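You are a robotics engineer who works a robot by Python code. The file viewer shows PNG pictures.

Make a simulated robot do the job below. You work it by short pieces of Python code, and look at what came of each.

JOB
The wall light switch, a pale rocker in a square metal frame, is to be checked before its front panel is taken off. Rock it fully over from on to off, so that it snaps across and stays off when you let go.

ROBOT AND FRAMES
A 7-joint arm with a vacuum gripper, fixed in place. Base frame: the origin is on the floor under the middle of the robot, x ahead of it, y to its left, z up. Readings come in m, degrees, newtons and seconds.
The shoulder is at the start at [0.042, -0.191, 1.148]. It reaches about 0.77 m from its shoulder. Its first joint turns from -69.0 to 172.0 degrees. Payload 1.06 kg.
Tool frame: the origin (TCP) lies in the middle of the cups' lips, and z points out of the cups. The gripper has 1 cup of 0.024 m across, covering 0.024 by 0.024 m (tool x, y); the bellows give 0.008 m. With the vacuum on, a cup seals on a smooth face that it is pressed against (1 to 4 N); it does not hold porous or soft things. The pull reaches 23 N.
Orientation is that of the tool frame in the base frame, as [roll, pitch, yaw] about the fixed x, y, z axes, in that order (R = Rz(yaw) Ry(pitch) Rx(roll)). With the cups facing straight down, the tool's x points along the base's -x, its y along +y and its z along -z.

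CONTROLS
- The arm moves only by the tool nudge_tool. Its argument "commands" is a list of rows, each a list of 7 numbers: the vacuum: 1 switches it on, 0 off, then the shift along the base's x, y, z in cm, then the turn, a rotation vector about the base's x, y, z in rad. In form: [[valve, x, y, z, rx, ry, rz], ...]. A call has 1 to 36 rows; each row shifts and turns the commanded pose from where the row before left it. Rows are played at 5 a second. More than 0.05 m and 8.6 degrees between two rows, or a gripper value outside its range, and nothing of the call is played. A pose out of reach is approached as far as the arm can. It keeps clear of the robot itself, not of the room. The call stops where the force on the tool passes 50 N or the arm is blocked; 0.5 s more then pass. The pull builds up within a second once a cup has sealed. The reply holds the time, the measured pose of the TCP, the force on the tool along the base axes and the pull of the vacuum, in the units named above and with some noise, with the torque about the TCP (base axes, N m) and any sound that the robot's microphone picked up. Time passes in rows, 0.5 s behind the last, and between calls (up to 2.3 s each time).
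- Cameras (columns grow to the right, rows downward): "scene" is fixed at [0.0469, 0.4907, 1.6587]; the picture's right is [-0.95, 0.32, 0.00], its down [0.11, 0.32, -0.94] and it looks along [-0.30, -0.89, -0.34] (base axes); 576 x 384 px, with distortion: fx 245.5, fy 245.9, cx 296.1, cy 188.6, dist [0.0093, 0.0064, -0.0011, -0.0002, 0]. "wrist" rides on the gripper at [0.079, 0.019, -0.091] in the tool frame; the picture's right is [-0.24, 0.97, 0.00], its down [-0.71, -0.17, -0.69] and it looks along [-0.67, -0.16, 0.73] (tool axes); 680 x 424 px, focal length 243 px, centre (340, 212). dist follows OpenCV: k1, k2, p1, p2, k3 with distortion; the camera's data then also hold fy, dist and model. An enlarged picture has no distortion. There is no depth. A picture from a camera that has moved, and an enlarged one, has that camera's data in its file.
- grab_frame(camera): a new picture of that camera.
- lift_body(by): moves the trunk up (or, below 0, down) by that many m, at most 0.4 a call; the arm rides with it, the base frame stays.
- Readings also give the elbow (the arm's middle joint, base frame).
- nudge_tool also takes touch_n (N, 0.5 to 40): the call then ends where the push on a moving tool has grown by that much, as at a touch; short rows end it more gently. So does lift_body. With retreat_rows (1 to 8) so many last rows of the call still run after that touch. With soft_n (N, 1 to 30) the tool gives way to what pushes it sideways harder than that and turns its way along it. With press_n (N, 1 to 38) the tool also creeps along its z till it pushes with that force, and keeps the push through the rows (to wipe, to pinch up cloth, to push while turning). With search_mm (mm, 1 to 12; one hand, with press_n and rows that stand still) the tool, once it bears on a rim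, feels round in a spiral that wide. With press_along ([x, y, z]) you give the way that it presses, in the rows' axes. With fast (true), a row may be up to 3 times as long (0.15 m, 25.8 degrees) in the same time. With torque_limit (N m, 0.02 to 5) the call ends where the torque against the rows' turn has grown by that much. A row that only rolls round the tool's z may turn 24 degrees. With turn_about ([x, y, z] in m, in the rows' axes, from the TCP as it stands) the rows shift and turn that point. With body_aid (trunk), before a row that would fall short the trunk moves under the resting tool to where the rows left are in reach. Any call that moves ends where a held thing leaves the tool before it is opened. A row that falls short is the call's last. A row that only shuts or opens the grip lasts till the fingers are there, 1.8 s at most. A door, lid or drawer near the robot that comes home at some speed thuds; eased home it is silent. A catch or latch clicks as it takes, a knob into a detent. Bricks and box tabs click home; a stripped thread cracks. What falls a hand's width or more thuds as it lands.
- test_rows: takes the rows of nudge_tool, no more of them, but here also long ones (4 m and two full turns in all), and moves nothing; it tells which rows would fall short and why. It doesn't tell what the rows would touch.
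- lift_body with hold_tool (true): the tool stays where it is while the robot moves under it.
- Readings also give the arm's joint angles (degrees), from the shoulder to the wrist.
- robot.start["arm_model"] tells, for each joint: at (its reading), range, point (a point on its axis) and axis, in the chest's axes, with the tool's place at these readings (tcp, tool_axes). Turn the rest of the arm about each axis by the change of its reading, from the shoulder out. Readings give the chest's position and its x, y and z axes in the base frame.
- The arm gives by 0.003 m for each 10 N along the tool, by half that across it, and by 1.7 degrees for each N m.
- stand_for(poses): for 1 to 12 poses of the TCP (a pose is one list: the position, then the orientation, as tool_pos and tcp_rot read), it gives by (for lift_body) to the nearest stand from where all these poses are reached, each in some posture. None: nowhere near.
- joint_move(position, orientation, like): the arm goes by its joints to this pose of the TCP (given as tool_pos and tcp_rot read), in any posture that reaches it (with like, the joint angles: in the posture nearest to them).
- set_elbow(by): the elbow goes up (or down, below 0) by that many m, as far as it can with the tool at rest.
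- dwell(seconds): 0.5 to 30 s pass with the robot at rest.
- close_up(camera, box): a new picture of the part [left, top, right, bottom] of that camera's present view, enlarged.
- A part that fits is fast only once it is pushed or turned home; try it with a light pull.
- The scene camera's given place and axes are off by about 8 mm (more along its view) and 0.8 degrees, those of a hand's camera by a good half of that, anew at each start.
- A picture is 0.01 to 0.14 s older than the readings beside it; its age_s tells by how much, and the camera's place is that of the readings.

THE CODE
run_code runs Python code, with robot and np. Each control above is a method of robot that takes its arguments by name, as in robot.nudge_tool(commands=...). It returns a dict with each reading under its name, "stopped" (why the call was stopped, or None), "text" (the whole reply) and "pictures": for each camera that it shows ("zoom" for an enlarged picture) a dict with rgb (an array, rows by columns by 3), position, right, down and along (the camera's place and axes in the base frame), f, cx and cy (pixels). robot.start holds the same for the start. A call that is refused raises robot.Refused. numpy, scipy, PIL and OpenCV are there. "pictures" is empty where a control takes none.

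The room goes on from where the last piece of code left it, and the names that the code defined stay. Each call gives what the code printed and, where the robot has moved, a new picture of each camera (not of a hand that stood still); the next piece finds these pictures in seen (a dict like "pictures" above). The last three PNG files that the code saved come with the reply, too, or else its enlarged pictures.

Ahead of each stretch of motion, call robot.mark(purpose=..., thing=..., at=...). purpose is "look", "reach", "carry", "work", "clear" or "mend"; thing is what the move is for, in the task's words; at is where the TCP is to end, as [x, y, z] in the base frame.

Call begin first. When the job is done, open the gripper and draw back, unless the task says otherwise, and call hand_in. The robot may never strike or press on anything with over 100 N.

Request:
begin()

```text
The code runs in /workdir/runs/start0.
clock: 0.0
tool_pos: [0.4158, -0.361, 1.2982]
tcp_rot: [180.0, 0.0, 180.0]
wrist_force: [0.4, 0.1, -0.4]
wrist_torque: [0.03, 0.03, 0.0]
pull: 0.1
joint angles: [-2.5, 138.8, 45.6, 73.2, 131.6, -111.3, 20.4]
elbow: [0.1515, -0.3736, 1.3614]
trunk travel left (down, up): [-0.436, 0.056]
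chest position: [0.0237, 0.0002, 1.1549]
chest axes: [[0.9411, 0.0004, -0.338], [-0.0004, 1.0, 0.0], [0.338, 0.0001, 0.9411]]
at 0 s; pictures: scene, wrist
```

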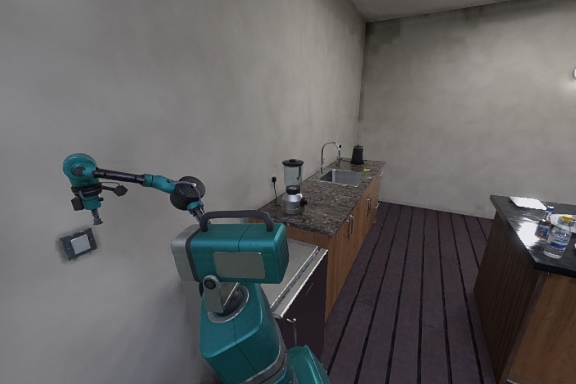

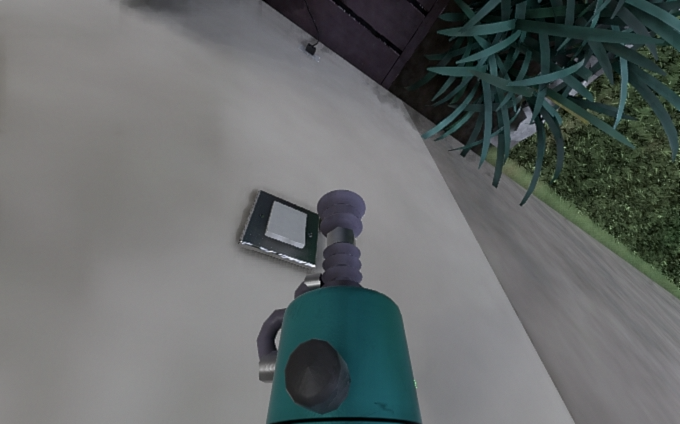

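```python
from PIL import Image
print(robot.start.keys())
for k,v in robot.start['pictures'].items():
    print(k,{a:b for a,b in v.items() if a!='rgb'})
print(robot.start['arm_model'])
z1=robot.close_up(camera='scene',box=[45,215,115,275])
z2=robot.close_up(camera='wrist',box=[225,175,345,280])
for z in (z1,z2):
    print(z['text'])
    print({a:b for a,b in z['pictures']['zoom'].items() if a!='rgb'},z['pictures']['zoom']['rgb'].shape)
```

```text
dict_keys(['stopped', 'text', 'clock', 'tool_pos', 'tcp_rot', 'wrist_force', 'wrist_torque', 'pull', 'joint angles', 'elbow', 'trunk travel left (down, up)', 'chest position', 'chest axes', 'pictures', 'arm_model'])
scene {'position': array([0.0469, 0.4907, 1.6587]), 'right': array([-0.9488,  0.3158,  0.    ]), 'down': array([ 0.1064,  0.3196, -0.9415]), 'along': array([-0.2974, -0.8934, -0.3369]), 'f': 245.5, 'cx': 296.1, 'cy': 188.6, 'fy': 245.9, 'dist': array([ 0.0093,  0.0064, -0.0011, -0.0002,  0.    ]), 'model': 'radial', 'age_s': 0.019}
wrist {'position': array([ 0.3379, -0.3433,  1.3913]), 'right': array([0.2348, 0.9721, 0.0012]), 'down': array([ 0.7075, -0.1717,  0.6856]), 'along': array([ 0.6667, -0.1601, -0.7279]), 'f': 242.8, 'cx': 340.0, 'cy': 212.0, 'age_s': 0.039}
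{'at': [-2.49, 138.85, 45.57, 73.21, 131.58, -111.32, 20.42], 'range': [[-66.0, 170.0], [-23.0, 147.0], [-147.0, 147.0], [2.0, 144.0], [-164.0, 164.0], [-115.0, 115.0], [-172.0, 172.0]], 'point': [[0.02, -0.1244, 0.0], [0.02, -0.1914, 0.0], [0.023, -0.251, 0.0681], [0.0506, -0.3744, 0.2395], [0.1077, -0.3681, 0.3133], [0.2595, -0.3623, 0.441], [0.2781, -0.3623, 0.3893]], 'axis': [[0.0, -1.0, 0.0], [-0.9991, 0.0, 0.0435], [0.0328, -0.6581, 0.7522], [-0.6934, 0.5271, 0.4913], [0.6986, 0.3247, 0.6376], [0.3281, -0.9373, 0.1178], [0.3383, 0.0002, -0.941]], 'slides': [False, False, False, False, False, False, False], 'tcp': [0.3214, -0.3622, 0.2688], 'tool_axes': [[-0.941, 0.0003, -0.3383], [0.0002, 1.0, 0.0003], [0.3383, 0.0002, -0.941]]}
6.45 times; it has an f, cx and cy of its own
{'position': array([0.0469, 0.4907, 1.6587]), 'right': array([-0.9488,  0.3158,  0.    ]), 'down': array([ 0.1064,  0.3196, -0.9415]), 'along': array([-0.2974, -0.8934, -0.3369]), 'f': 1584.3, 'cx': 1664.3, 'cy': -169.4, 'age_s': 0.019} (384, 576, 3)
4.04 times; it has an f, cx and cy of its own
{'position': array([ 0.3379, -0.3433,  1.3913]), 'right': array([0.2348, 0.9721, 0.0012]), 'down': array([ 0.7075, -0.1717,  0.6856]), 'along': array([ 0.6667, -0.1601, -0.7279]), 'f': 980.4, 'cx': 562.1, 'cy': 149.4, 'age_s': 0.039} (424, 680, 3)
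at 0 s; pictures: 002_zoom.png, 003_zoom.png
```

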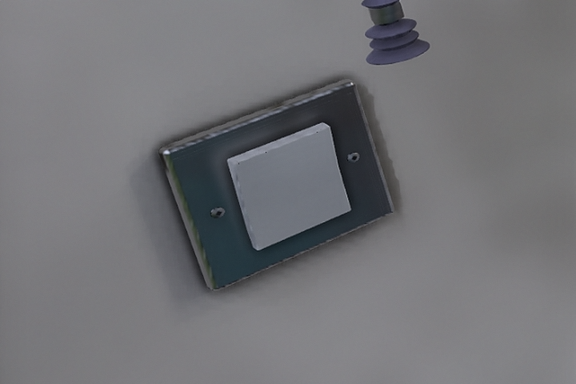

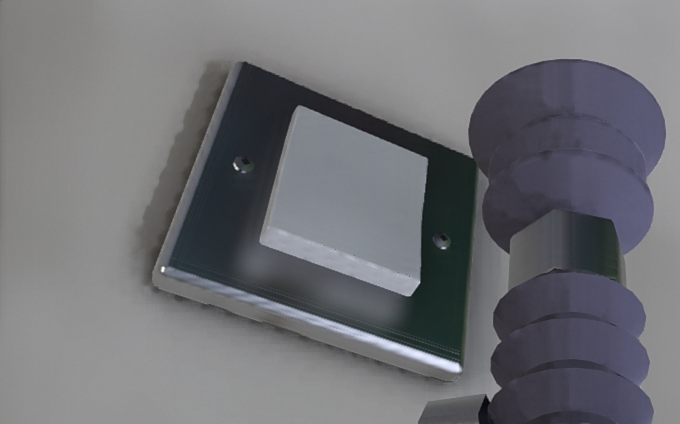

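```python
import cv2
A=z1['pictures']['zoom'];B=z2['pictures']['zoom']
def ray(c,p):
    d=c['along']+(p[0]-c['cx'])/c['f']*c['right']+(p[1]-c['cy'])/c['f']*c['down']
    return np.array(c['position']),d/np.linalg.norm(d)
def tri(obs):
    M=np.zeros((3,3));b=np.zeros(3)
    rs=[ray(c,p) for c,p in obs]
    for o,d in rs:
        P=np.eye(3)-np.outer(d,d);M+=P;b+=P@o
    x=np.linalg.solve(M,b)
    return x,[np.linalg.norm(np.cross(x-o,d)) for o,d in rs]
pts={'fTL':((166,152),(459,367)),'fTR':((351,84),(165,270)),'fBR':((391,211),(243,63)),'fBL':((214,288),(477,160)),
'sL':((217,212),(442,241)),'sR':((353,157),(242,164)),
'rTL':((234,163),(420,280)),'rTR':((329,127),(266,226)),'rBR':((351,208),(299,106)),'rBL':((257,250),(428,157))}
P={}
for k,(a,b) in pts.items():
    P[k],e=tri([(A,a),(B,b)]);print(k,P[k].round(4),np.round(e,4))
Image.fromarray(A['rgb']).crop((140,60,420,310)).resize((1120,1000),Image.BICUBIC).save('a.png')
z3=robot.close_up(camera='wrist',box=[255,193,320,255])
Image.fromarray(z3['pictures']['zoom']['rgb']).resize((1360,848),Image.BICUBIC).save('b.png')
```

```text
fTL [ 0.5531 -0.4246  1.2326] [0.003 0.003]
fTR [ 0.4964 -0.484   1.231 ] [0.0038 0.0038]
fBR [ 0.4977 -0.4859  1.1465] [0.0034 0.0034]
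fBL [ 0.5548 -0.4258  1.1486] [0.0025 0.0025]
sL [ 0.5456 -0.4314  1.1908] [0.0033 0.0033]
sR [ 0.5031 -0.4777  1.1886] [0.0034 0.0034]
rTL [ 0.5306 -0.43    1.2184] [0.0031 0.0031]
rTR [ 0.5023 -0.4631  1.216 ] [0.0034 0.0034]
rBR [ 0.5066 -0.4675  1.1621] [0.0034 0.0034]
rBL [ 0.5372 -0.4361  1.1618] [0.0029 0.0029]
at 0 s; pictures: a.png, b.png
```

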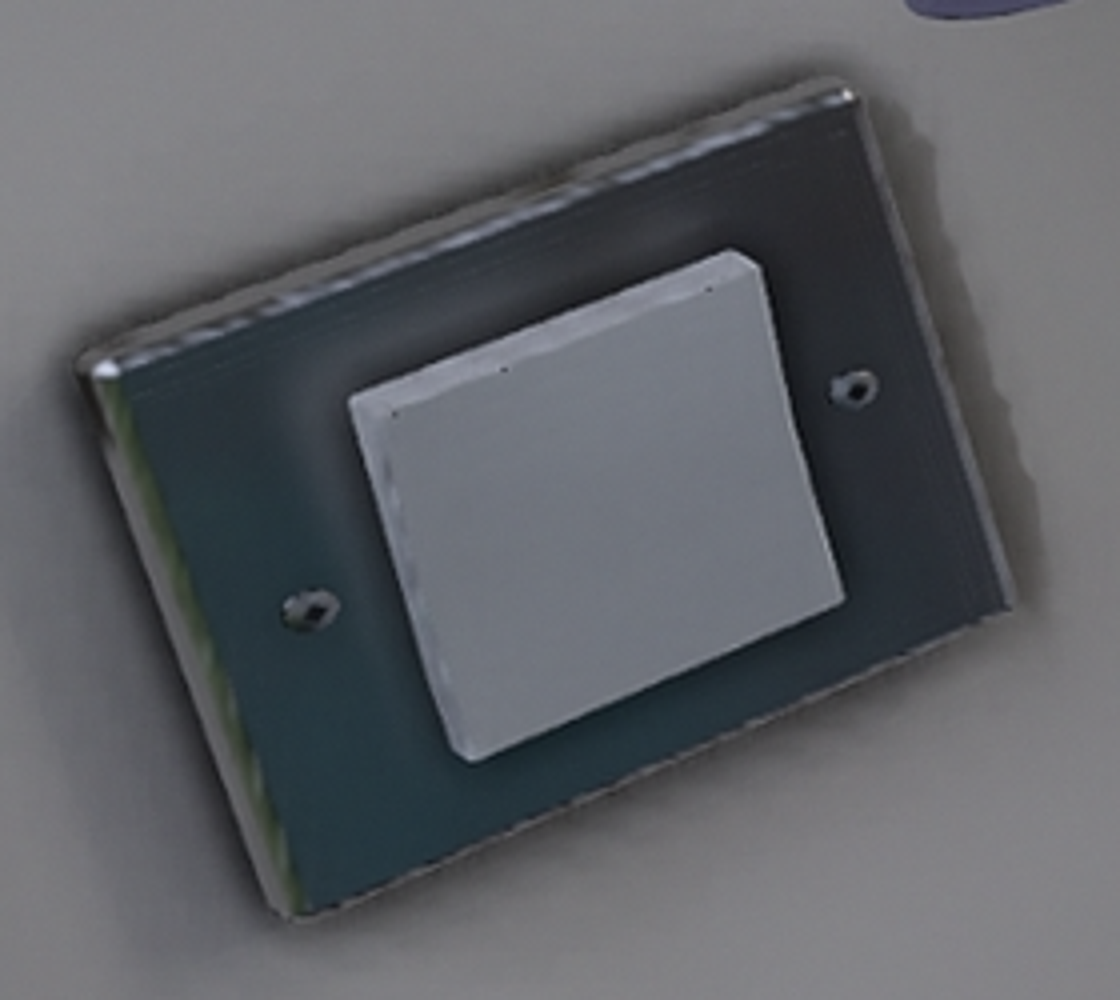

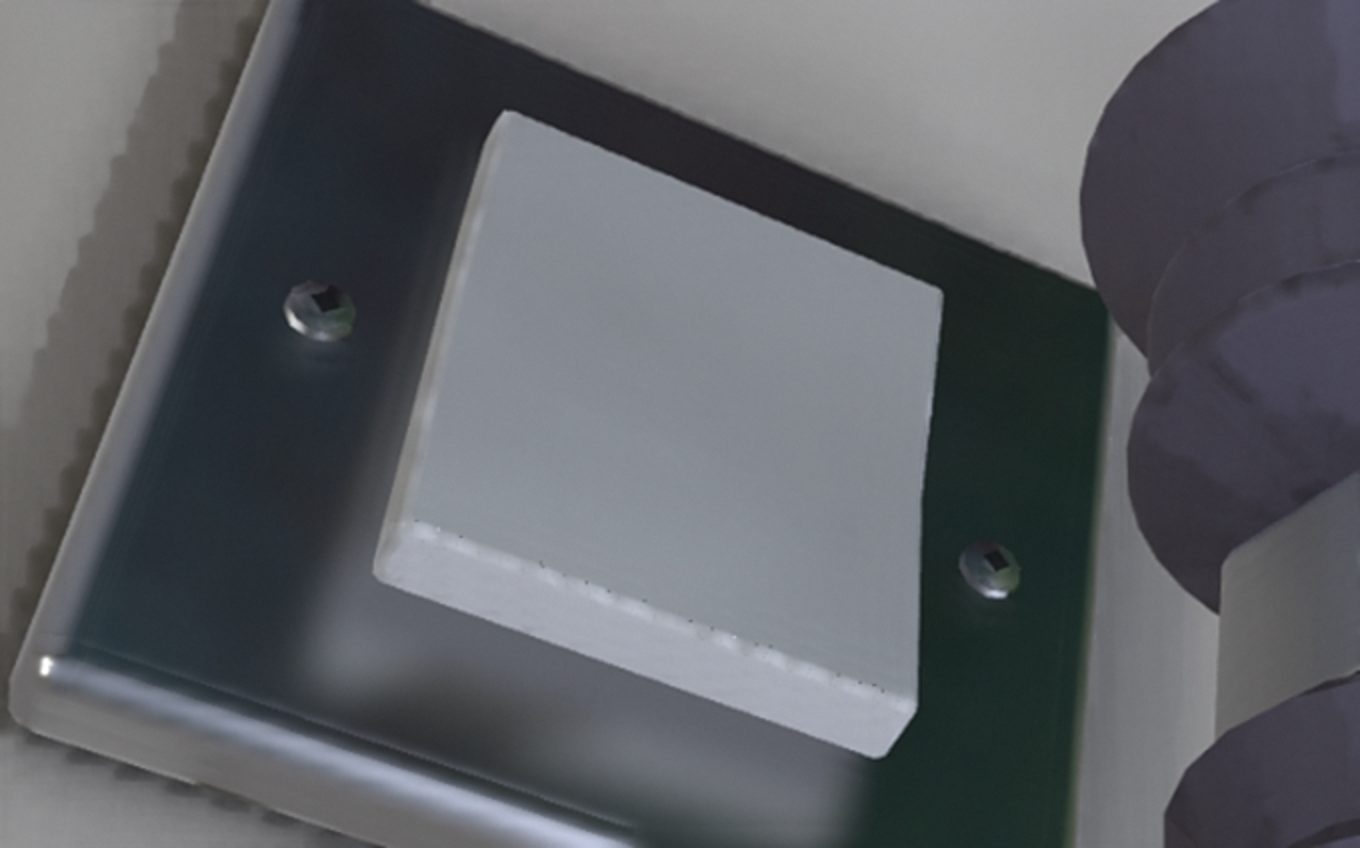

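```python
from scipy.spatial.transform import Rotation as Rot
u=(P['fTL']-P['fTR']+P['fBL']-P['fBR']+P['sL']-P['sR']);u[2]=0;u/=np.linalg.norm(u)
n=np.array([-u[1],u[0],0]);print('u',u,'n',n)
for k in P: print(k,round(P[k]@u,4),round(P[k]@n,4),round(P[k][2],4))
def proj(c,x):
    d=np.array(x)-c['position'];return np.array([c['cx']+c['f']*(d@c['right'])/(d@c['along']),c['cy']+c['f']*(d@c['down'])/(d@c['along'])])
p0=np.array(robot.start['tool_pos']);R0=Rot.from_euler('xyz',robot.start['tcp_rot'],degrees=True)
for nm,c in (('a',A),('b',B)):
    im=c['rgb'].copy()
    for t in np.linspace(0,6.28,60):
        q=proj(c,p0+0.012*np.array([np.cos(t),np.sin(t),0]));cv2.circle(im,(int(round(q[0])),int(round(q[1]))),1,(255,0,0),-1)
    Image.fromarray(im).save(nm+'.png')
top=(P['rTL']+P['rTR'])/2
tgt=top+np.array([0,0,-0.010])
pre=tgt+n*0.045
print(tgt,pre)
rv=np.cross([0,0,-1],-n)*np.pi/2
def path(p0,p1,rv,N):
    s=np.linspace(0,1,N+1);s=0.5*s+0.5*(3*s**2-2*s**3)
    return [[0,*((p1-p0)*d*100),*(rv*d)] for d in np.diff(s)]
rows=path(p0,pre,rv,15)
R1=Rot.from_rotvec(rv)*R0
print(R1.as_matrix().round(3),R1.as_euler('xyz',degrees=True))
r=robot.test_rows(commands=rows+[[0,*(-n*6.5),0,0,0]]);print(r)
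```

```text
u [0.6859986  0.72760286 0.        ] n [-0.72760286  0.6859986   0.        ]
fTL 0.0705 -0.6937 1.2326
fTR -0.0116 -0.6932 1.231
fBR -0.0122 -0.6955 1.1465
fBL 0.0708 -0.6958 1.1486
sL 0.0605 -0.6929 1.1908
sR -0.0025 -0.6937 1.1886
rTL 0.0511 -0.681 1.2184
rTR 0.0076 -0.6832 1.216
rBR 0.0074 -0.6893 1.1621
rBL 0.0512 -0.6901 1.1618
[ 0.51644665 -0.44655355  1.20720574] [ 0.48370452 -0.41568361  1.20720574]
[[-0.471  0.499  0.728]
 [-0.499  0.529 -0.686]
 [-0.728 -0.686 -0.   ]] [ -90.           46.68580768 -133.31419232]
{'stopped': None, 'text': 'every row is in reach', 'every row is in reach': '', 'pictures': {}}
at 0 s; pictures: scene, wrist, a.png, b.png
```

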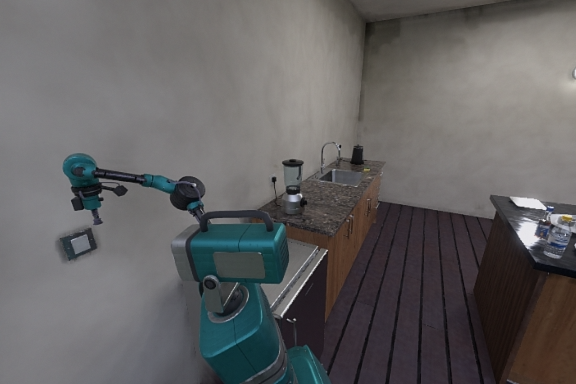

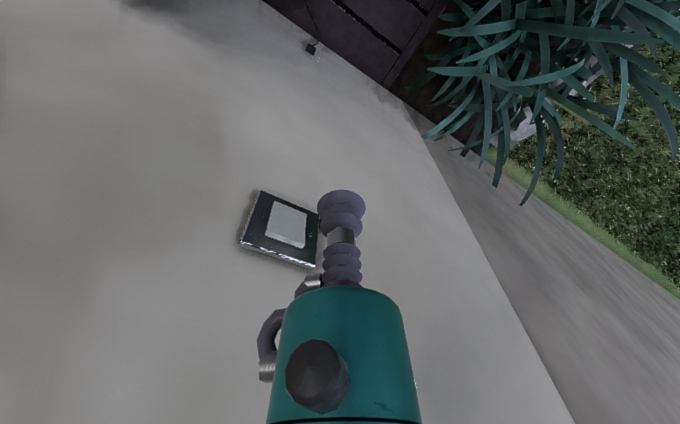

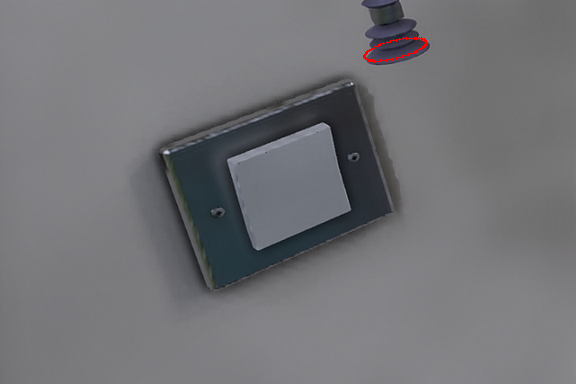

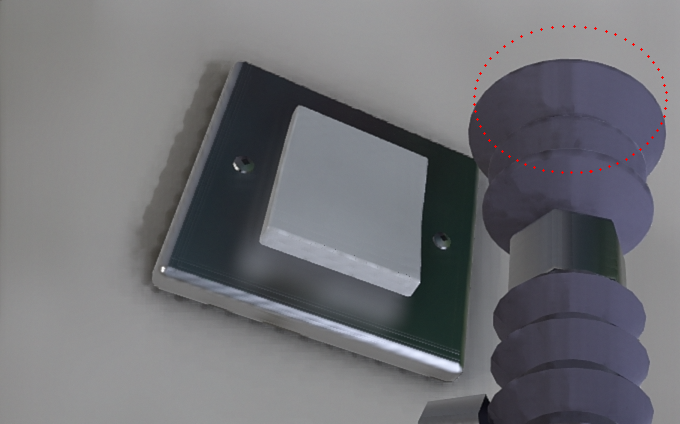

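```python
def fixw(c):
    c=dict(c);c['position']=c['position']-0.0042*c['down']+0.0004*c['right']+0.002*c['along'];return c
def fixs(c):
    c=dict(c);c['position']=c['position']-0.0007*c['down']-0.0007*c['right'];return c
for k,(a,b) in pts.items():
    P[k],e=tri([(fixs(A),a),(fixw(B),b)]);print(k,P[k].round(4),np.round(e,4))
u=(P['fTL']-P['fTR']+P['fBL']-P['fBR']+P['sL']-P['sR']);u[2]=0;u/=np.linalg.norm(u)
n=np.array([-u[1],u[0],0]);print('u',u,'n',n)
for k in P: print(k,round(P[k]@u,4),round(P[k]@n,4),round(P[k][2],4))
top=(P['rTL']+P['rTR'])/2
tgt=top+np.array([0,0,-0.010])
pre=tgt+n*0.04
rv=np.cross([0,0,-1],-n)*np.pi/2
rows=path(p0,pre,rv,14)
print(tgt,pre,np.degrees(np.linalg.norm(np.array(rows)[:,4:],axis=1)).max())
print(robot.test_rows(commands=rows+[[0,*(-n*6.5),0,0,0]])['text'])
```

```text
fTL [ 0.5513 -0.4234  1.2317] [0.0003 0.0003]
fTR [ 0.4933 -0.4803  1.2317] [0.0013 0.0013]
fBR [ 0.4942 -0.4816  1.1488] [0.0013 0.0013]
fBL [ 0.5522 -0.4238  1.149 ] [0.0001 0.0001]
sL [ 0.5432 -0.4295  1.1908] [0.0008 0.0008]
sR [ 0.4997 -0.4739  1.19  ] [0.0011 0.0011]
rTL [ 0.5283 -0.4282  1.2181] [0.0005 0.0005]
rTR [ 0.4994 -0.46    1.2167] [0.0009 0.0009]
rBR [ 0.5034 -0.4639  1.1637] [0.0011 0.0011]
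rBL [ 0.5345 -0.4338  1.1625] [0.0005 0.0005]
u [0.70808514 0.70612707 0.        ] n [-0.70612707  0.70808514  0.        ]
fTL 0.0914 -0.6891 1.2317
fTR 0.0101 -0.6884 1.2317
fBR 0.0099 -0.69 1.1488
fBL 0.0917 -0.69 1.149
sL 0.0814 -0.6877 1.1908
sR 0.0193 -0.6884 1.19
rTL 0.0718 -0.6763 1.2181
rTR 0.0288 -0.6783 1.2167
rBR 0.0289 -0.684 1.1637
rBL 0.0721 -0.6846 1.1625
[ 0.51384363 -0.44407318  1.20741712] [ 0.48559855 -0.41574978  1.20741712] 8.002915451895042
every row is in reach
at 0 s; pictures: scene, wrist
```

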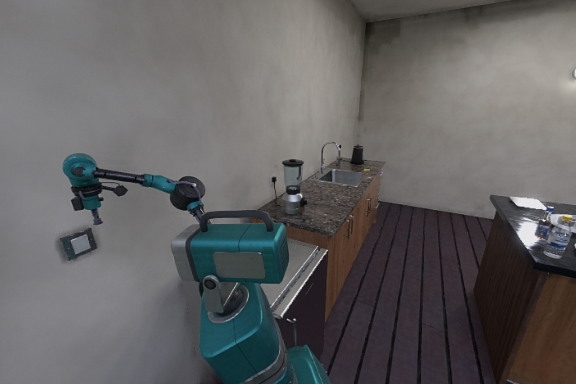

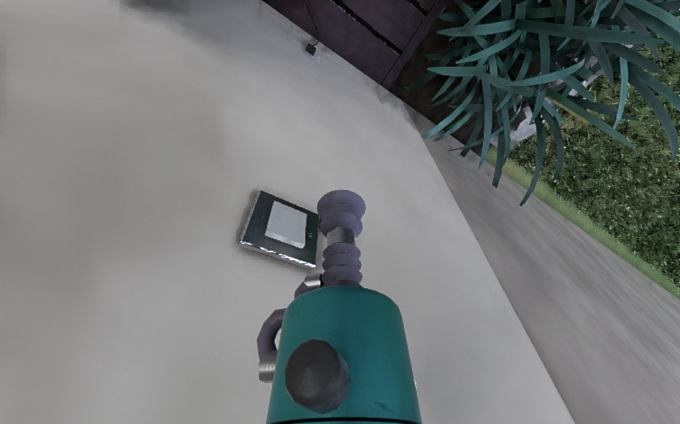

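```python
robot.mark(purpose='reach',thing='raised top half of the light switch rocker',at=[float(x) for x in pre])
r=robot.nudge_tool(commands=[[float(x) for x in w] for w in rows]);print(r['text'])
W=r['pictures']['wrist']
c=proj(fixw(W),(P['sL']+P['sR'])/2);print(c)
z4=robot.close_up(camera='wrist',box=[int(c[0]-110),int(c[1]-90),int(c[0]+110),int(c[1]+90)])
C=z4['pictures']['zoom']
im=C['rgb'].copy()
for k in P:
    q=proj(fixw(C),P[k]);cv2.circle(im,(int(round(q[0])),int(round(q[1]))),2,(255,0,0),-1)
q=proj(fixw(C),tgt);cv2.circle(im,(int(round(q[0])),int(round(q[1]))),2,(0,255,0),-1)
Image.fromarray(im).resize((1360,848),Image.BICUBIC).save('c.png')
```

```text
clock: 3.2
tool_pos: [0.4859, -0.4179, 1.2077]
tcp_rot: [-90.1, 44.9, -135.1]
wrist_force: [-0.2, -0.4, 0.7]
wrist_torque: [0.0, -0.01, -0.04]
pull: 0.1
joint angles: [-3.3, 120.9, 9.7, 125.5, 13.6, -86.0, 73.7]
elbow: [0.1267, -0.4468, 1.2806]
joints allow a turn about the tool's z of: [120.0, -270.0]
trunk travel left (down, up): [-0.436, 0.056]
chest position: [0.0238, 0.0001, 1.1549]
chest axes: [[0.9411, 0.0, -0.3381], [0.0, 1.0, 0.0001], [0.3381, -0.0001, 0.9411]]
Traceback (most recent call last):
  File "code5", line 4, in <module>
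    W=r['pictures']['wrist']
      ~~~~~~~~~~~~~^^^^^^^^^
KeyError: 'wrist'
at 3 s; pictures: scene, wrist
```

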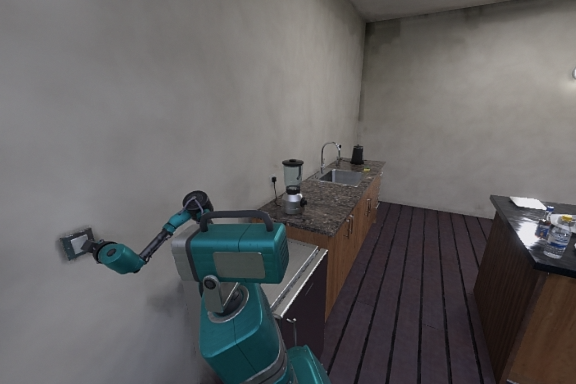

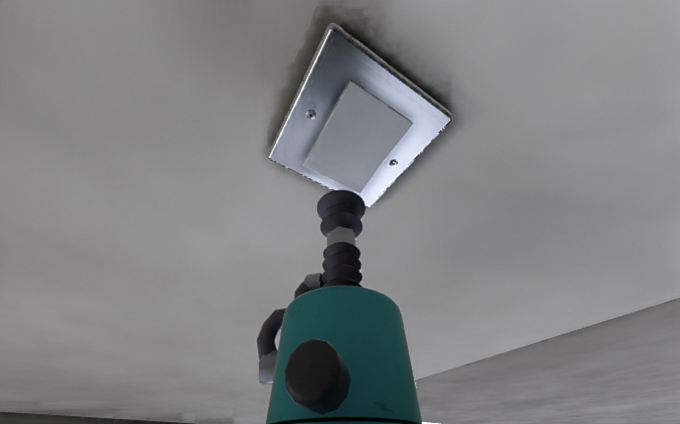

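```python
z4=robot.close_up(camera='wrist',box=[255,15,465,225])
C=z4['pictures']['zoom']
z5=robot.close_up(camera='scene',box=[45,215,115,275]);D=z5['pictures']['zoom']
def ov(C,f,name):
    im=cv2.resize(C['rgb'],None,fx=2,fy=2,interpolation=cv2.INTER_CUBIC)
    for k in P:
        q=proj(f(C),P[k])*2;cv2.circle(im,(int(round(q[0])),int(round(q[1]))),3,(255,0,0),-1)
    q=proj(f(C),tgt)*2;cv2.circle(im,(int(round(q[0])),int(round(q[1]))),3,(0,255,0),-1)
    Image.fromarray(im).save(name)
ov(C,fixw,'c.png');ov(D,fixs,'d.png')
print({a:b for a,b in C.items() if a!='rgb'})
```

```text
{'position': array([ 0.3925, -0.3841,  1.1392]), 'right': array([ 0.6044,  0.6023, -0.5215]), 'down': array([-0.2139,  0.7532,  0.622 ]), 'along': array([ 0.7674, -0.2644,  0.5841]), 'f': 490.2, 'cx': 299.6, 'cy': 397.8, 'age_s': 0.023}
at 3 s; pictures: c.png, d.png
```

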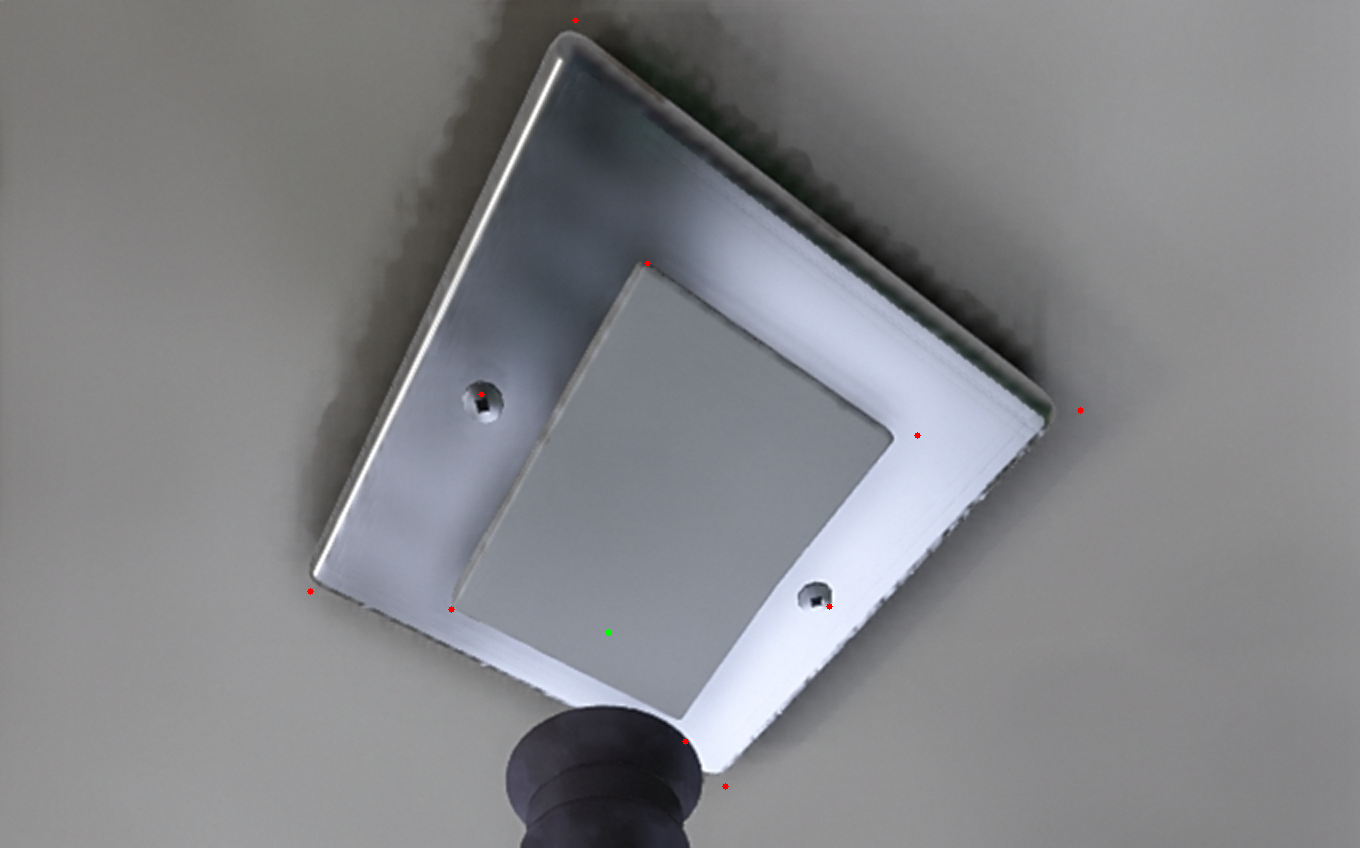

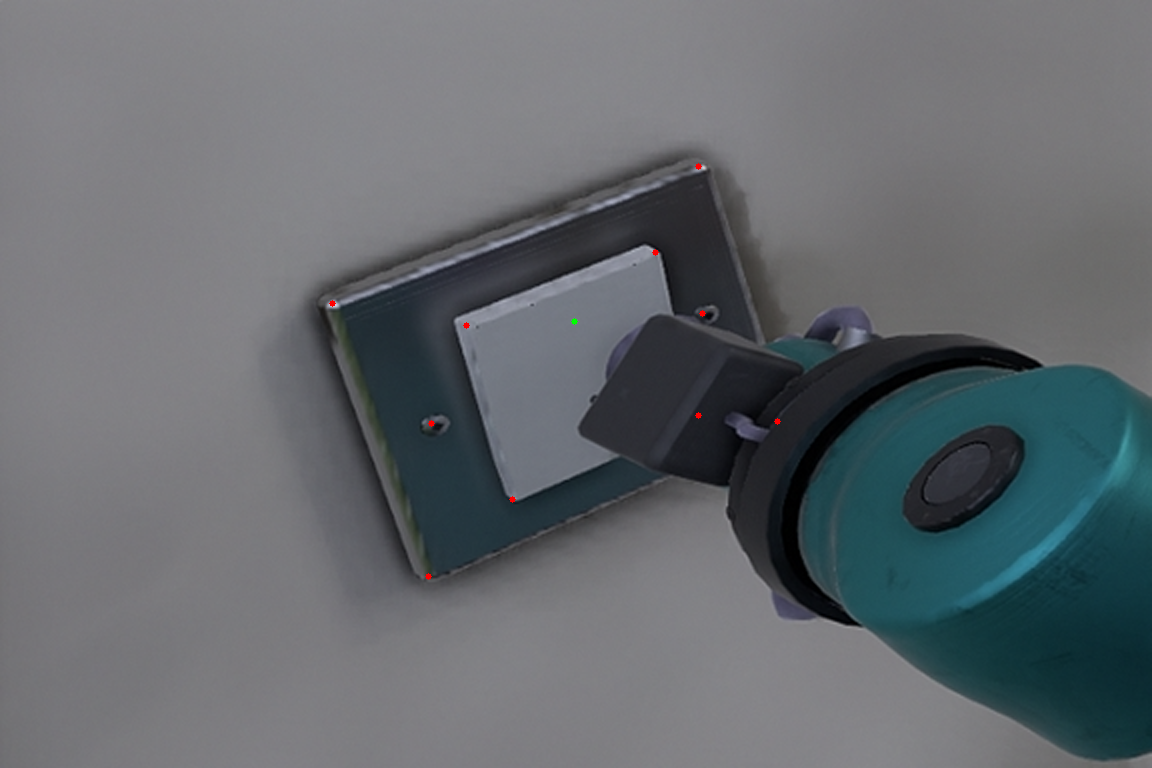

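```python
pc={'sL':(815,597),'sR':(483,402),'rTL':(680,717),'rTR':(455,605),'rBR':(646,264),'rBL':(892,438)}
Q={}
for k,c in pc.items():
    c=np.array(c)/2
    x,e=tri([(fixw(B),pts[k][1]),(fixw(C),c)])
    Q[k],e3=tri([(fixs(A),pts[k][0]),(fixw(B),pts[k][1]),(fixw(C),c)])
    print(k,np.round([x@u,x@n,x[2]],4),np.round(e,4),np.round([Q[k]@u,Q[k]@n,Q[k][2]],4),np.round(e3,4))
p=np.array(r['tool_pos']);print(p@u,p@n,p[2],pre@u,pre@n)
```

```text
sL [ 0.0806 -0.6889  1.1913] [0.0014 0.0014] [ 0.0806 -0.6886  1.1907] [0.0009 0.0013 0.0016]
sR [ 0.0199 -0.6886  1.1909] [0.0001 0.0001] [ 0.0195 -0.6877  1.1905] [0.0012 0.001  0.0004]
rTL [ 0.0715 -0.6794  1.2167] [0.0015 0.0015] [ 0.0711 -0.6789  1.2166] [0.0005 0.0017 0.0014]
rTR [ 0.0293 -0.6797  1.2166] [0.0001 0.0001] [ 0.0288 -0.6789  1.2163] [0.001  0.0009 0.0003]
rBR [ 0.0293 -0.6849  1.1641] [0.0003 0.0003] [ 0.0288 -0.6839  1.1638] [0.0011 0.0011 0.0001]
rBL [ 0.0707 -0.684   1.1644] [0.0013 0.0013] [ 0.0712 -0.6843  1.1635] [0.0014 0.0009 0.002 ]
0.048968069603971986 -0.639015921678999 1.2077 0.05027294756619045 -0.6372805155185837
at 3 s; pictures: none, as the robot has not moved
```

```python
steps=[0.5]*7+[0.35,0.25]+[0.15]*10
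end=pre-n*sum(steps)/100+np.array([0,0,-0.0014])
robot.mark(purpose='work',thing='light switch rocker: press its top half over to off',at=[float(x) for x in end])
rows=[[0,float(-n[0]*s),float(-n[1]*s),(-0.02 if i<7 else 0),0,0,0] for i,s in enumerate(steps)]
r=robot.nudge_tool(commands=rows,touch_n=9);print(r['text'])
p=np.array(r['tool_pos']);print(p@u,p@n,p[2],np.array(r['wrist_force'])@n)
z6=robot.close_up(camera='wrist',box=[225,60,505,300])
z7=robot.close_up(camera='scene',box=[45,215,115,275])
```

```text
clock: 7.2
tool_pos: [0.5246, -0.4551, 1.2099]
tcp_rot: [-90.1, 44.9, -135.1]
wrist_force: [-5.0, 2.8, 2.2]
wrist_torque: [0.09, 0.05, 0.02]
pull: 0.1
joint angles: [-8.0, 121.9, 10.9, 113.4, 12.7, -76.1, 74.1]
elbow: [0.1445, -0.4458, 1.2827]
joints allow a turn about the tool's z of: [120.0, -270.0]
trunk travel left (down, up): [-0.436, 0.056]
chest position: [0.0238, 0.0001, 1.1563]
chest axes: [[0.9415, -0.0002, -0.3371], [0.0, 1.0, -0.0006], [0.3371, 0.0005, 0.9415]]
heard: click
0.05010303774559798 -0.6926838063710332 1.2099 5.513273722957975
at 7 s; pictures: scene, wrist, 014_zoom.png, 015_zoom.png
```

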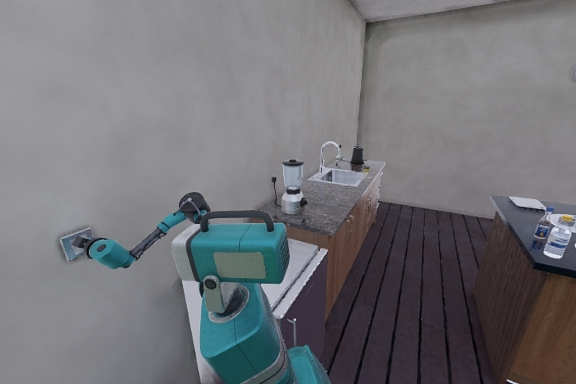

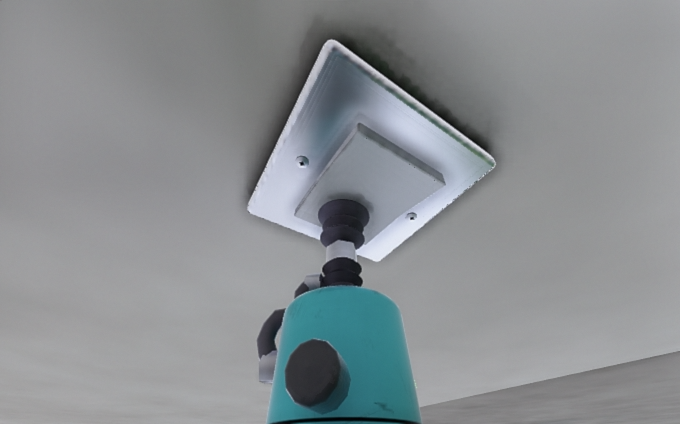

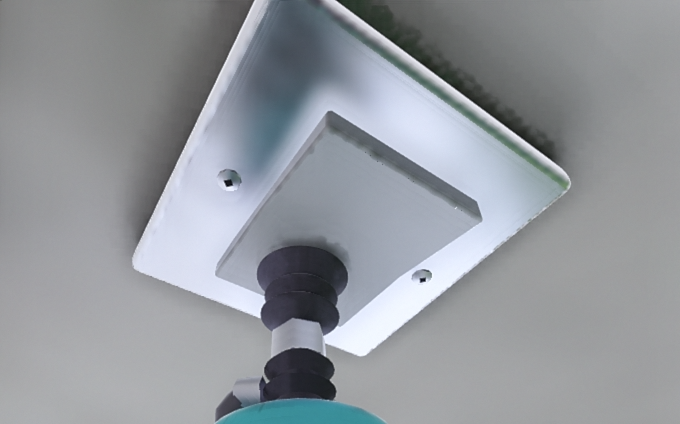

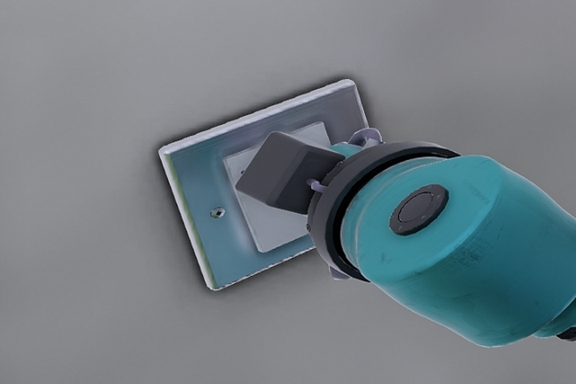

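```python
steps=[0.6,1.4,2.2,2.6,2.6,1.8,0.8]
rows=[[0,float(n[0]*s),float(n[1]*s),0,0,0,0] for s in steps]
t=robot.test_rows(commands=rows)['text'];print(t)
if 'every row is in reach' in t:
    robot.mark(purpose='clear',thing='light switch rocker',at=[float(x) for x in p+n*0.12])
    r=robot.nudge_tool(commands=rows);print(r['text'])
    W=robot.grab_frame(camera='wrist')['pictures']['wrist']
    c=proj(fixw(W),(Q['sL']+Q['sR'])/2);print(c)
    z8=robot.close_up(camera='wrist',box=[int(c[0]-80),max(0,int(c[1]-65)),int(c[0]+80),int(c[1]+65)])
    z9=robot.close_up(camera='scene',box=[45,215,115,275])
    z10=robot.close_up(camera='scene',box=[486,45,576,105])
```

```text
every row is in reach
clock: 9.0
tool_pos: [0.4415, -0.3711, 1.208]
tcp_rot: [-90.1, 44.9, -135.1]
wrist_force: [-0.4, 0.7, -0.3]
wrist_torque: [0.0, 0.01, 0.01]
pull: 0.1
joint angles: [-1.7, 120.8, 11.9, 138.6, 16.1, -98.5, 74.3]
elbow: [0.1286, -0.4465, 1.2879]
joints allow a turn about the tool's z of: [110.0, -270.0]
trunk travel left (down, up): [-0.436, 0.056]
chest position: [0.0232, 0.0001, 1.1542]
chest axes: [[0.9411, 0.0, -0.338], [0.0, 1.0, 0.0], [0.338, 0.0, 0.9411]]
[351.48091993 100.53972421]
at 9 s; pictures: scene, wrist, 020_zoom.png, 021_zoom.png, 022_zoom.png
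```

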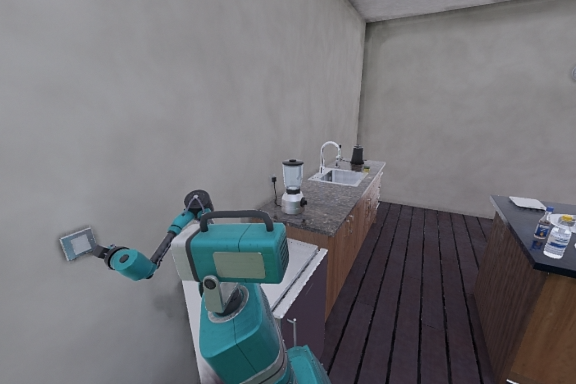

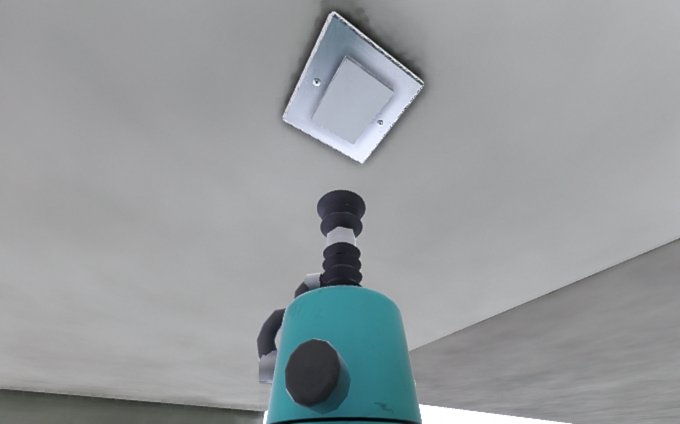

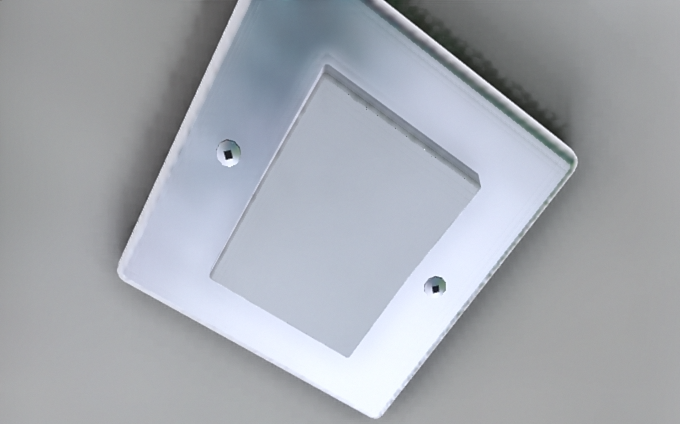

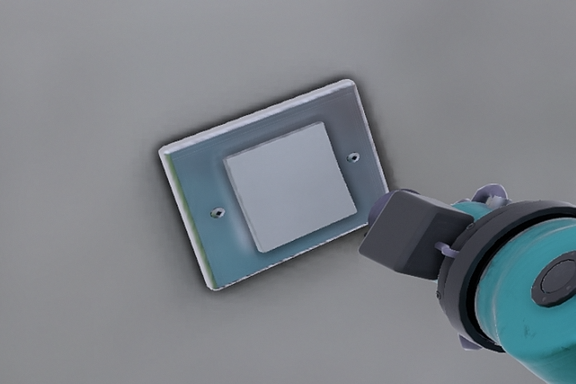

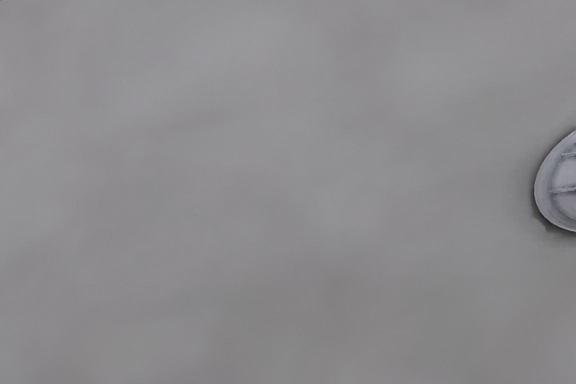

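Request:
hand_in()

```text
Handed in.
```

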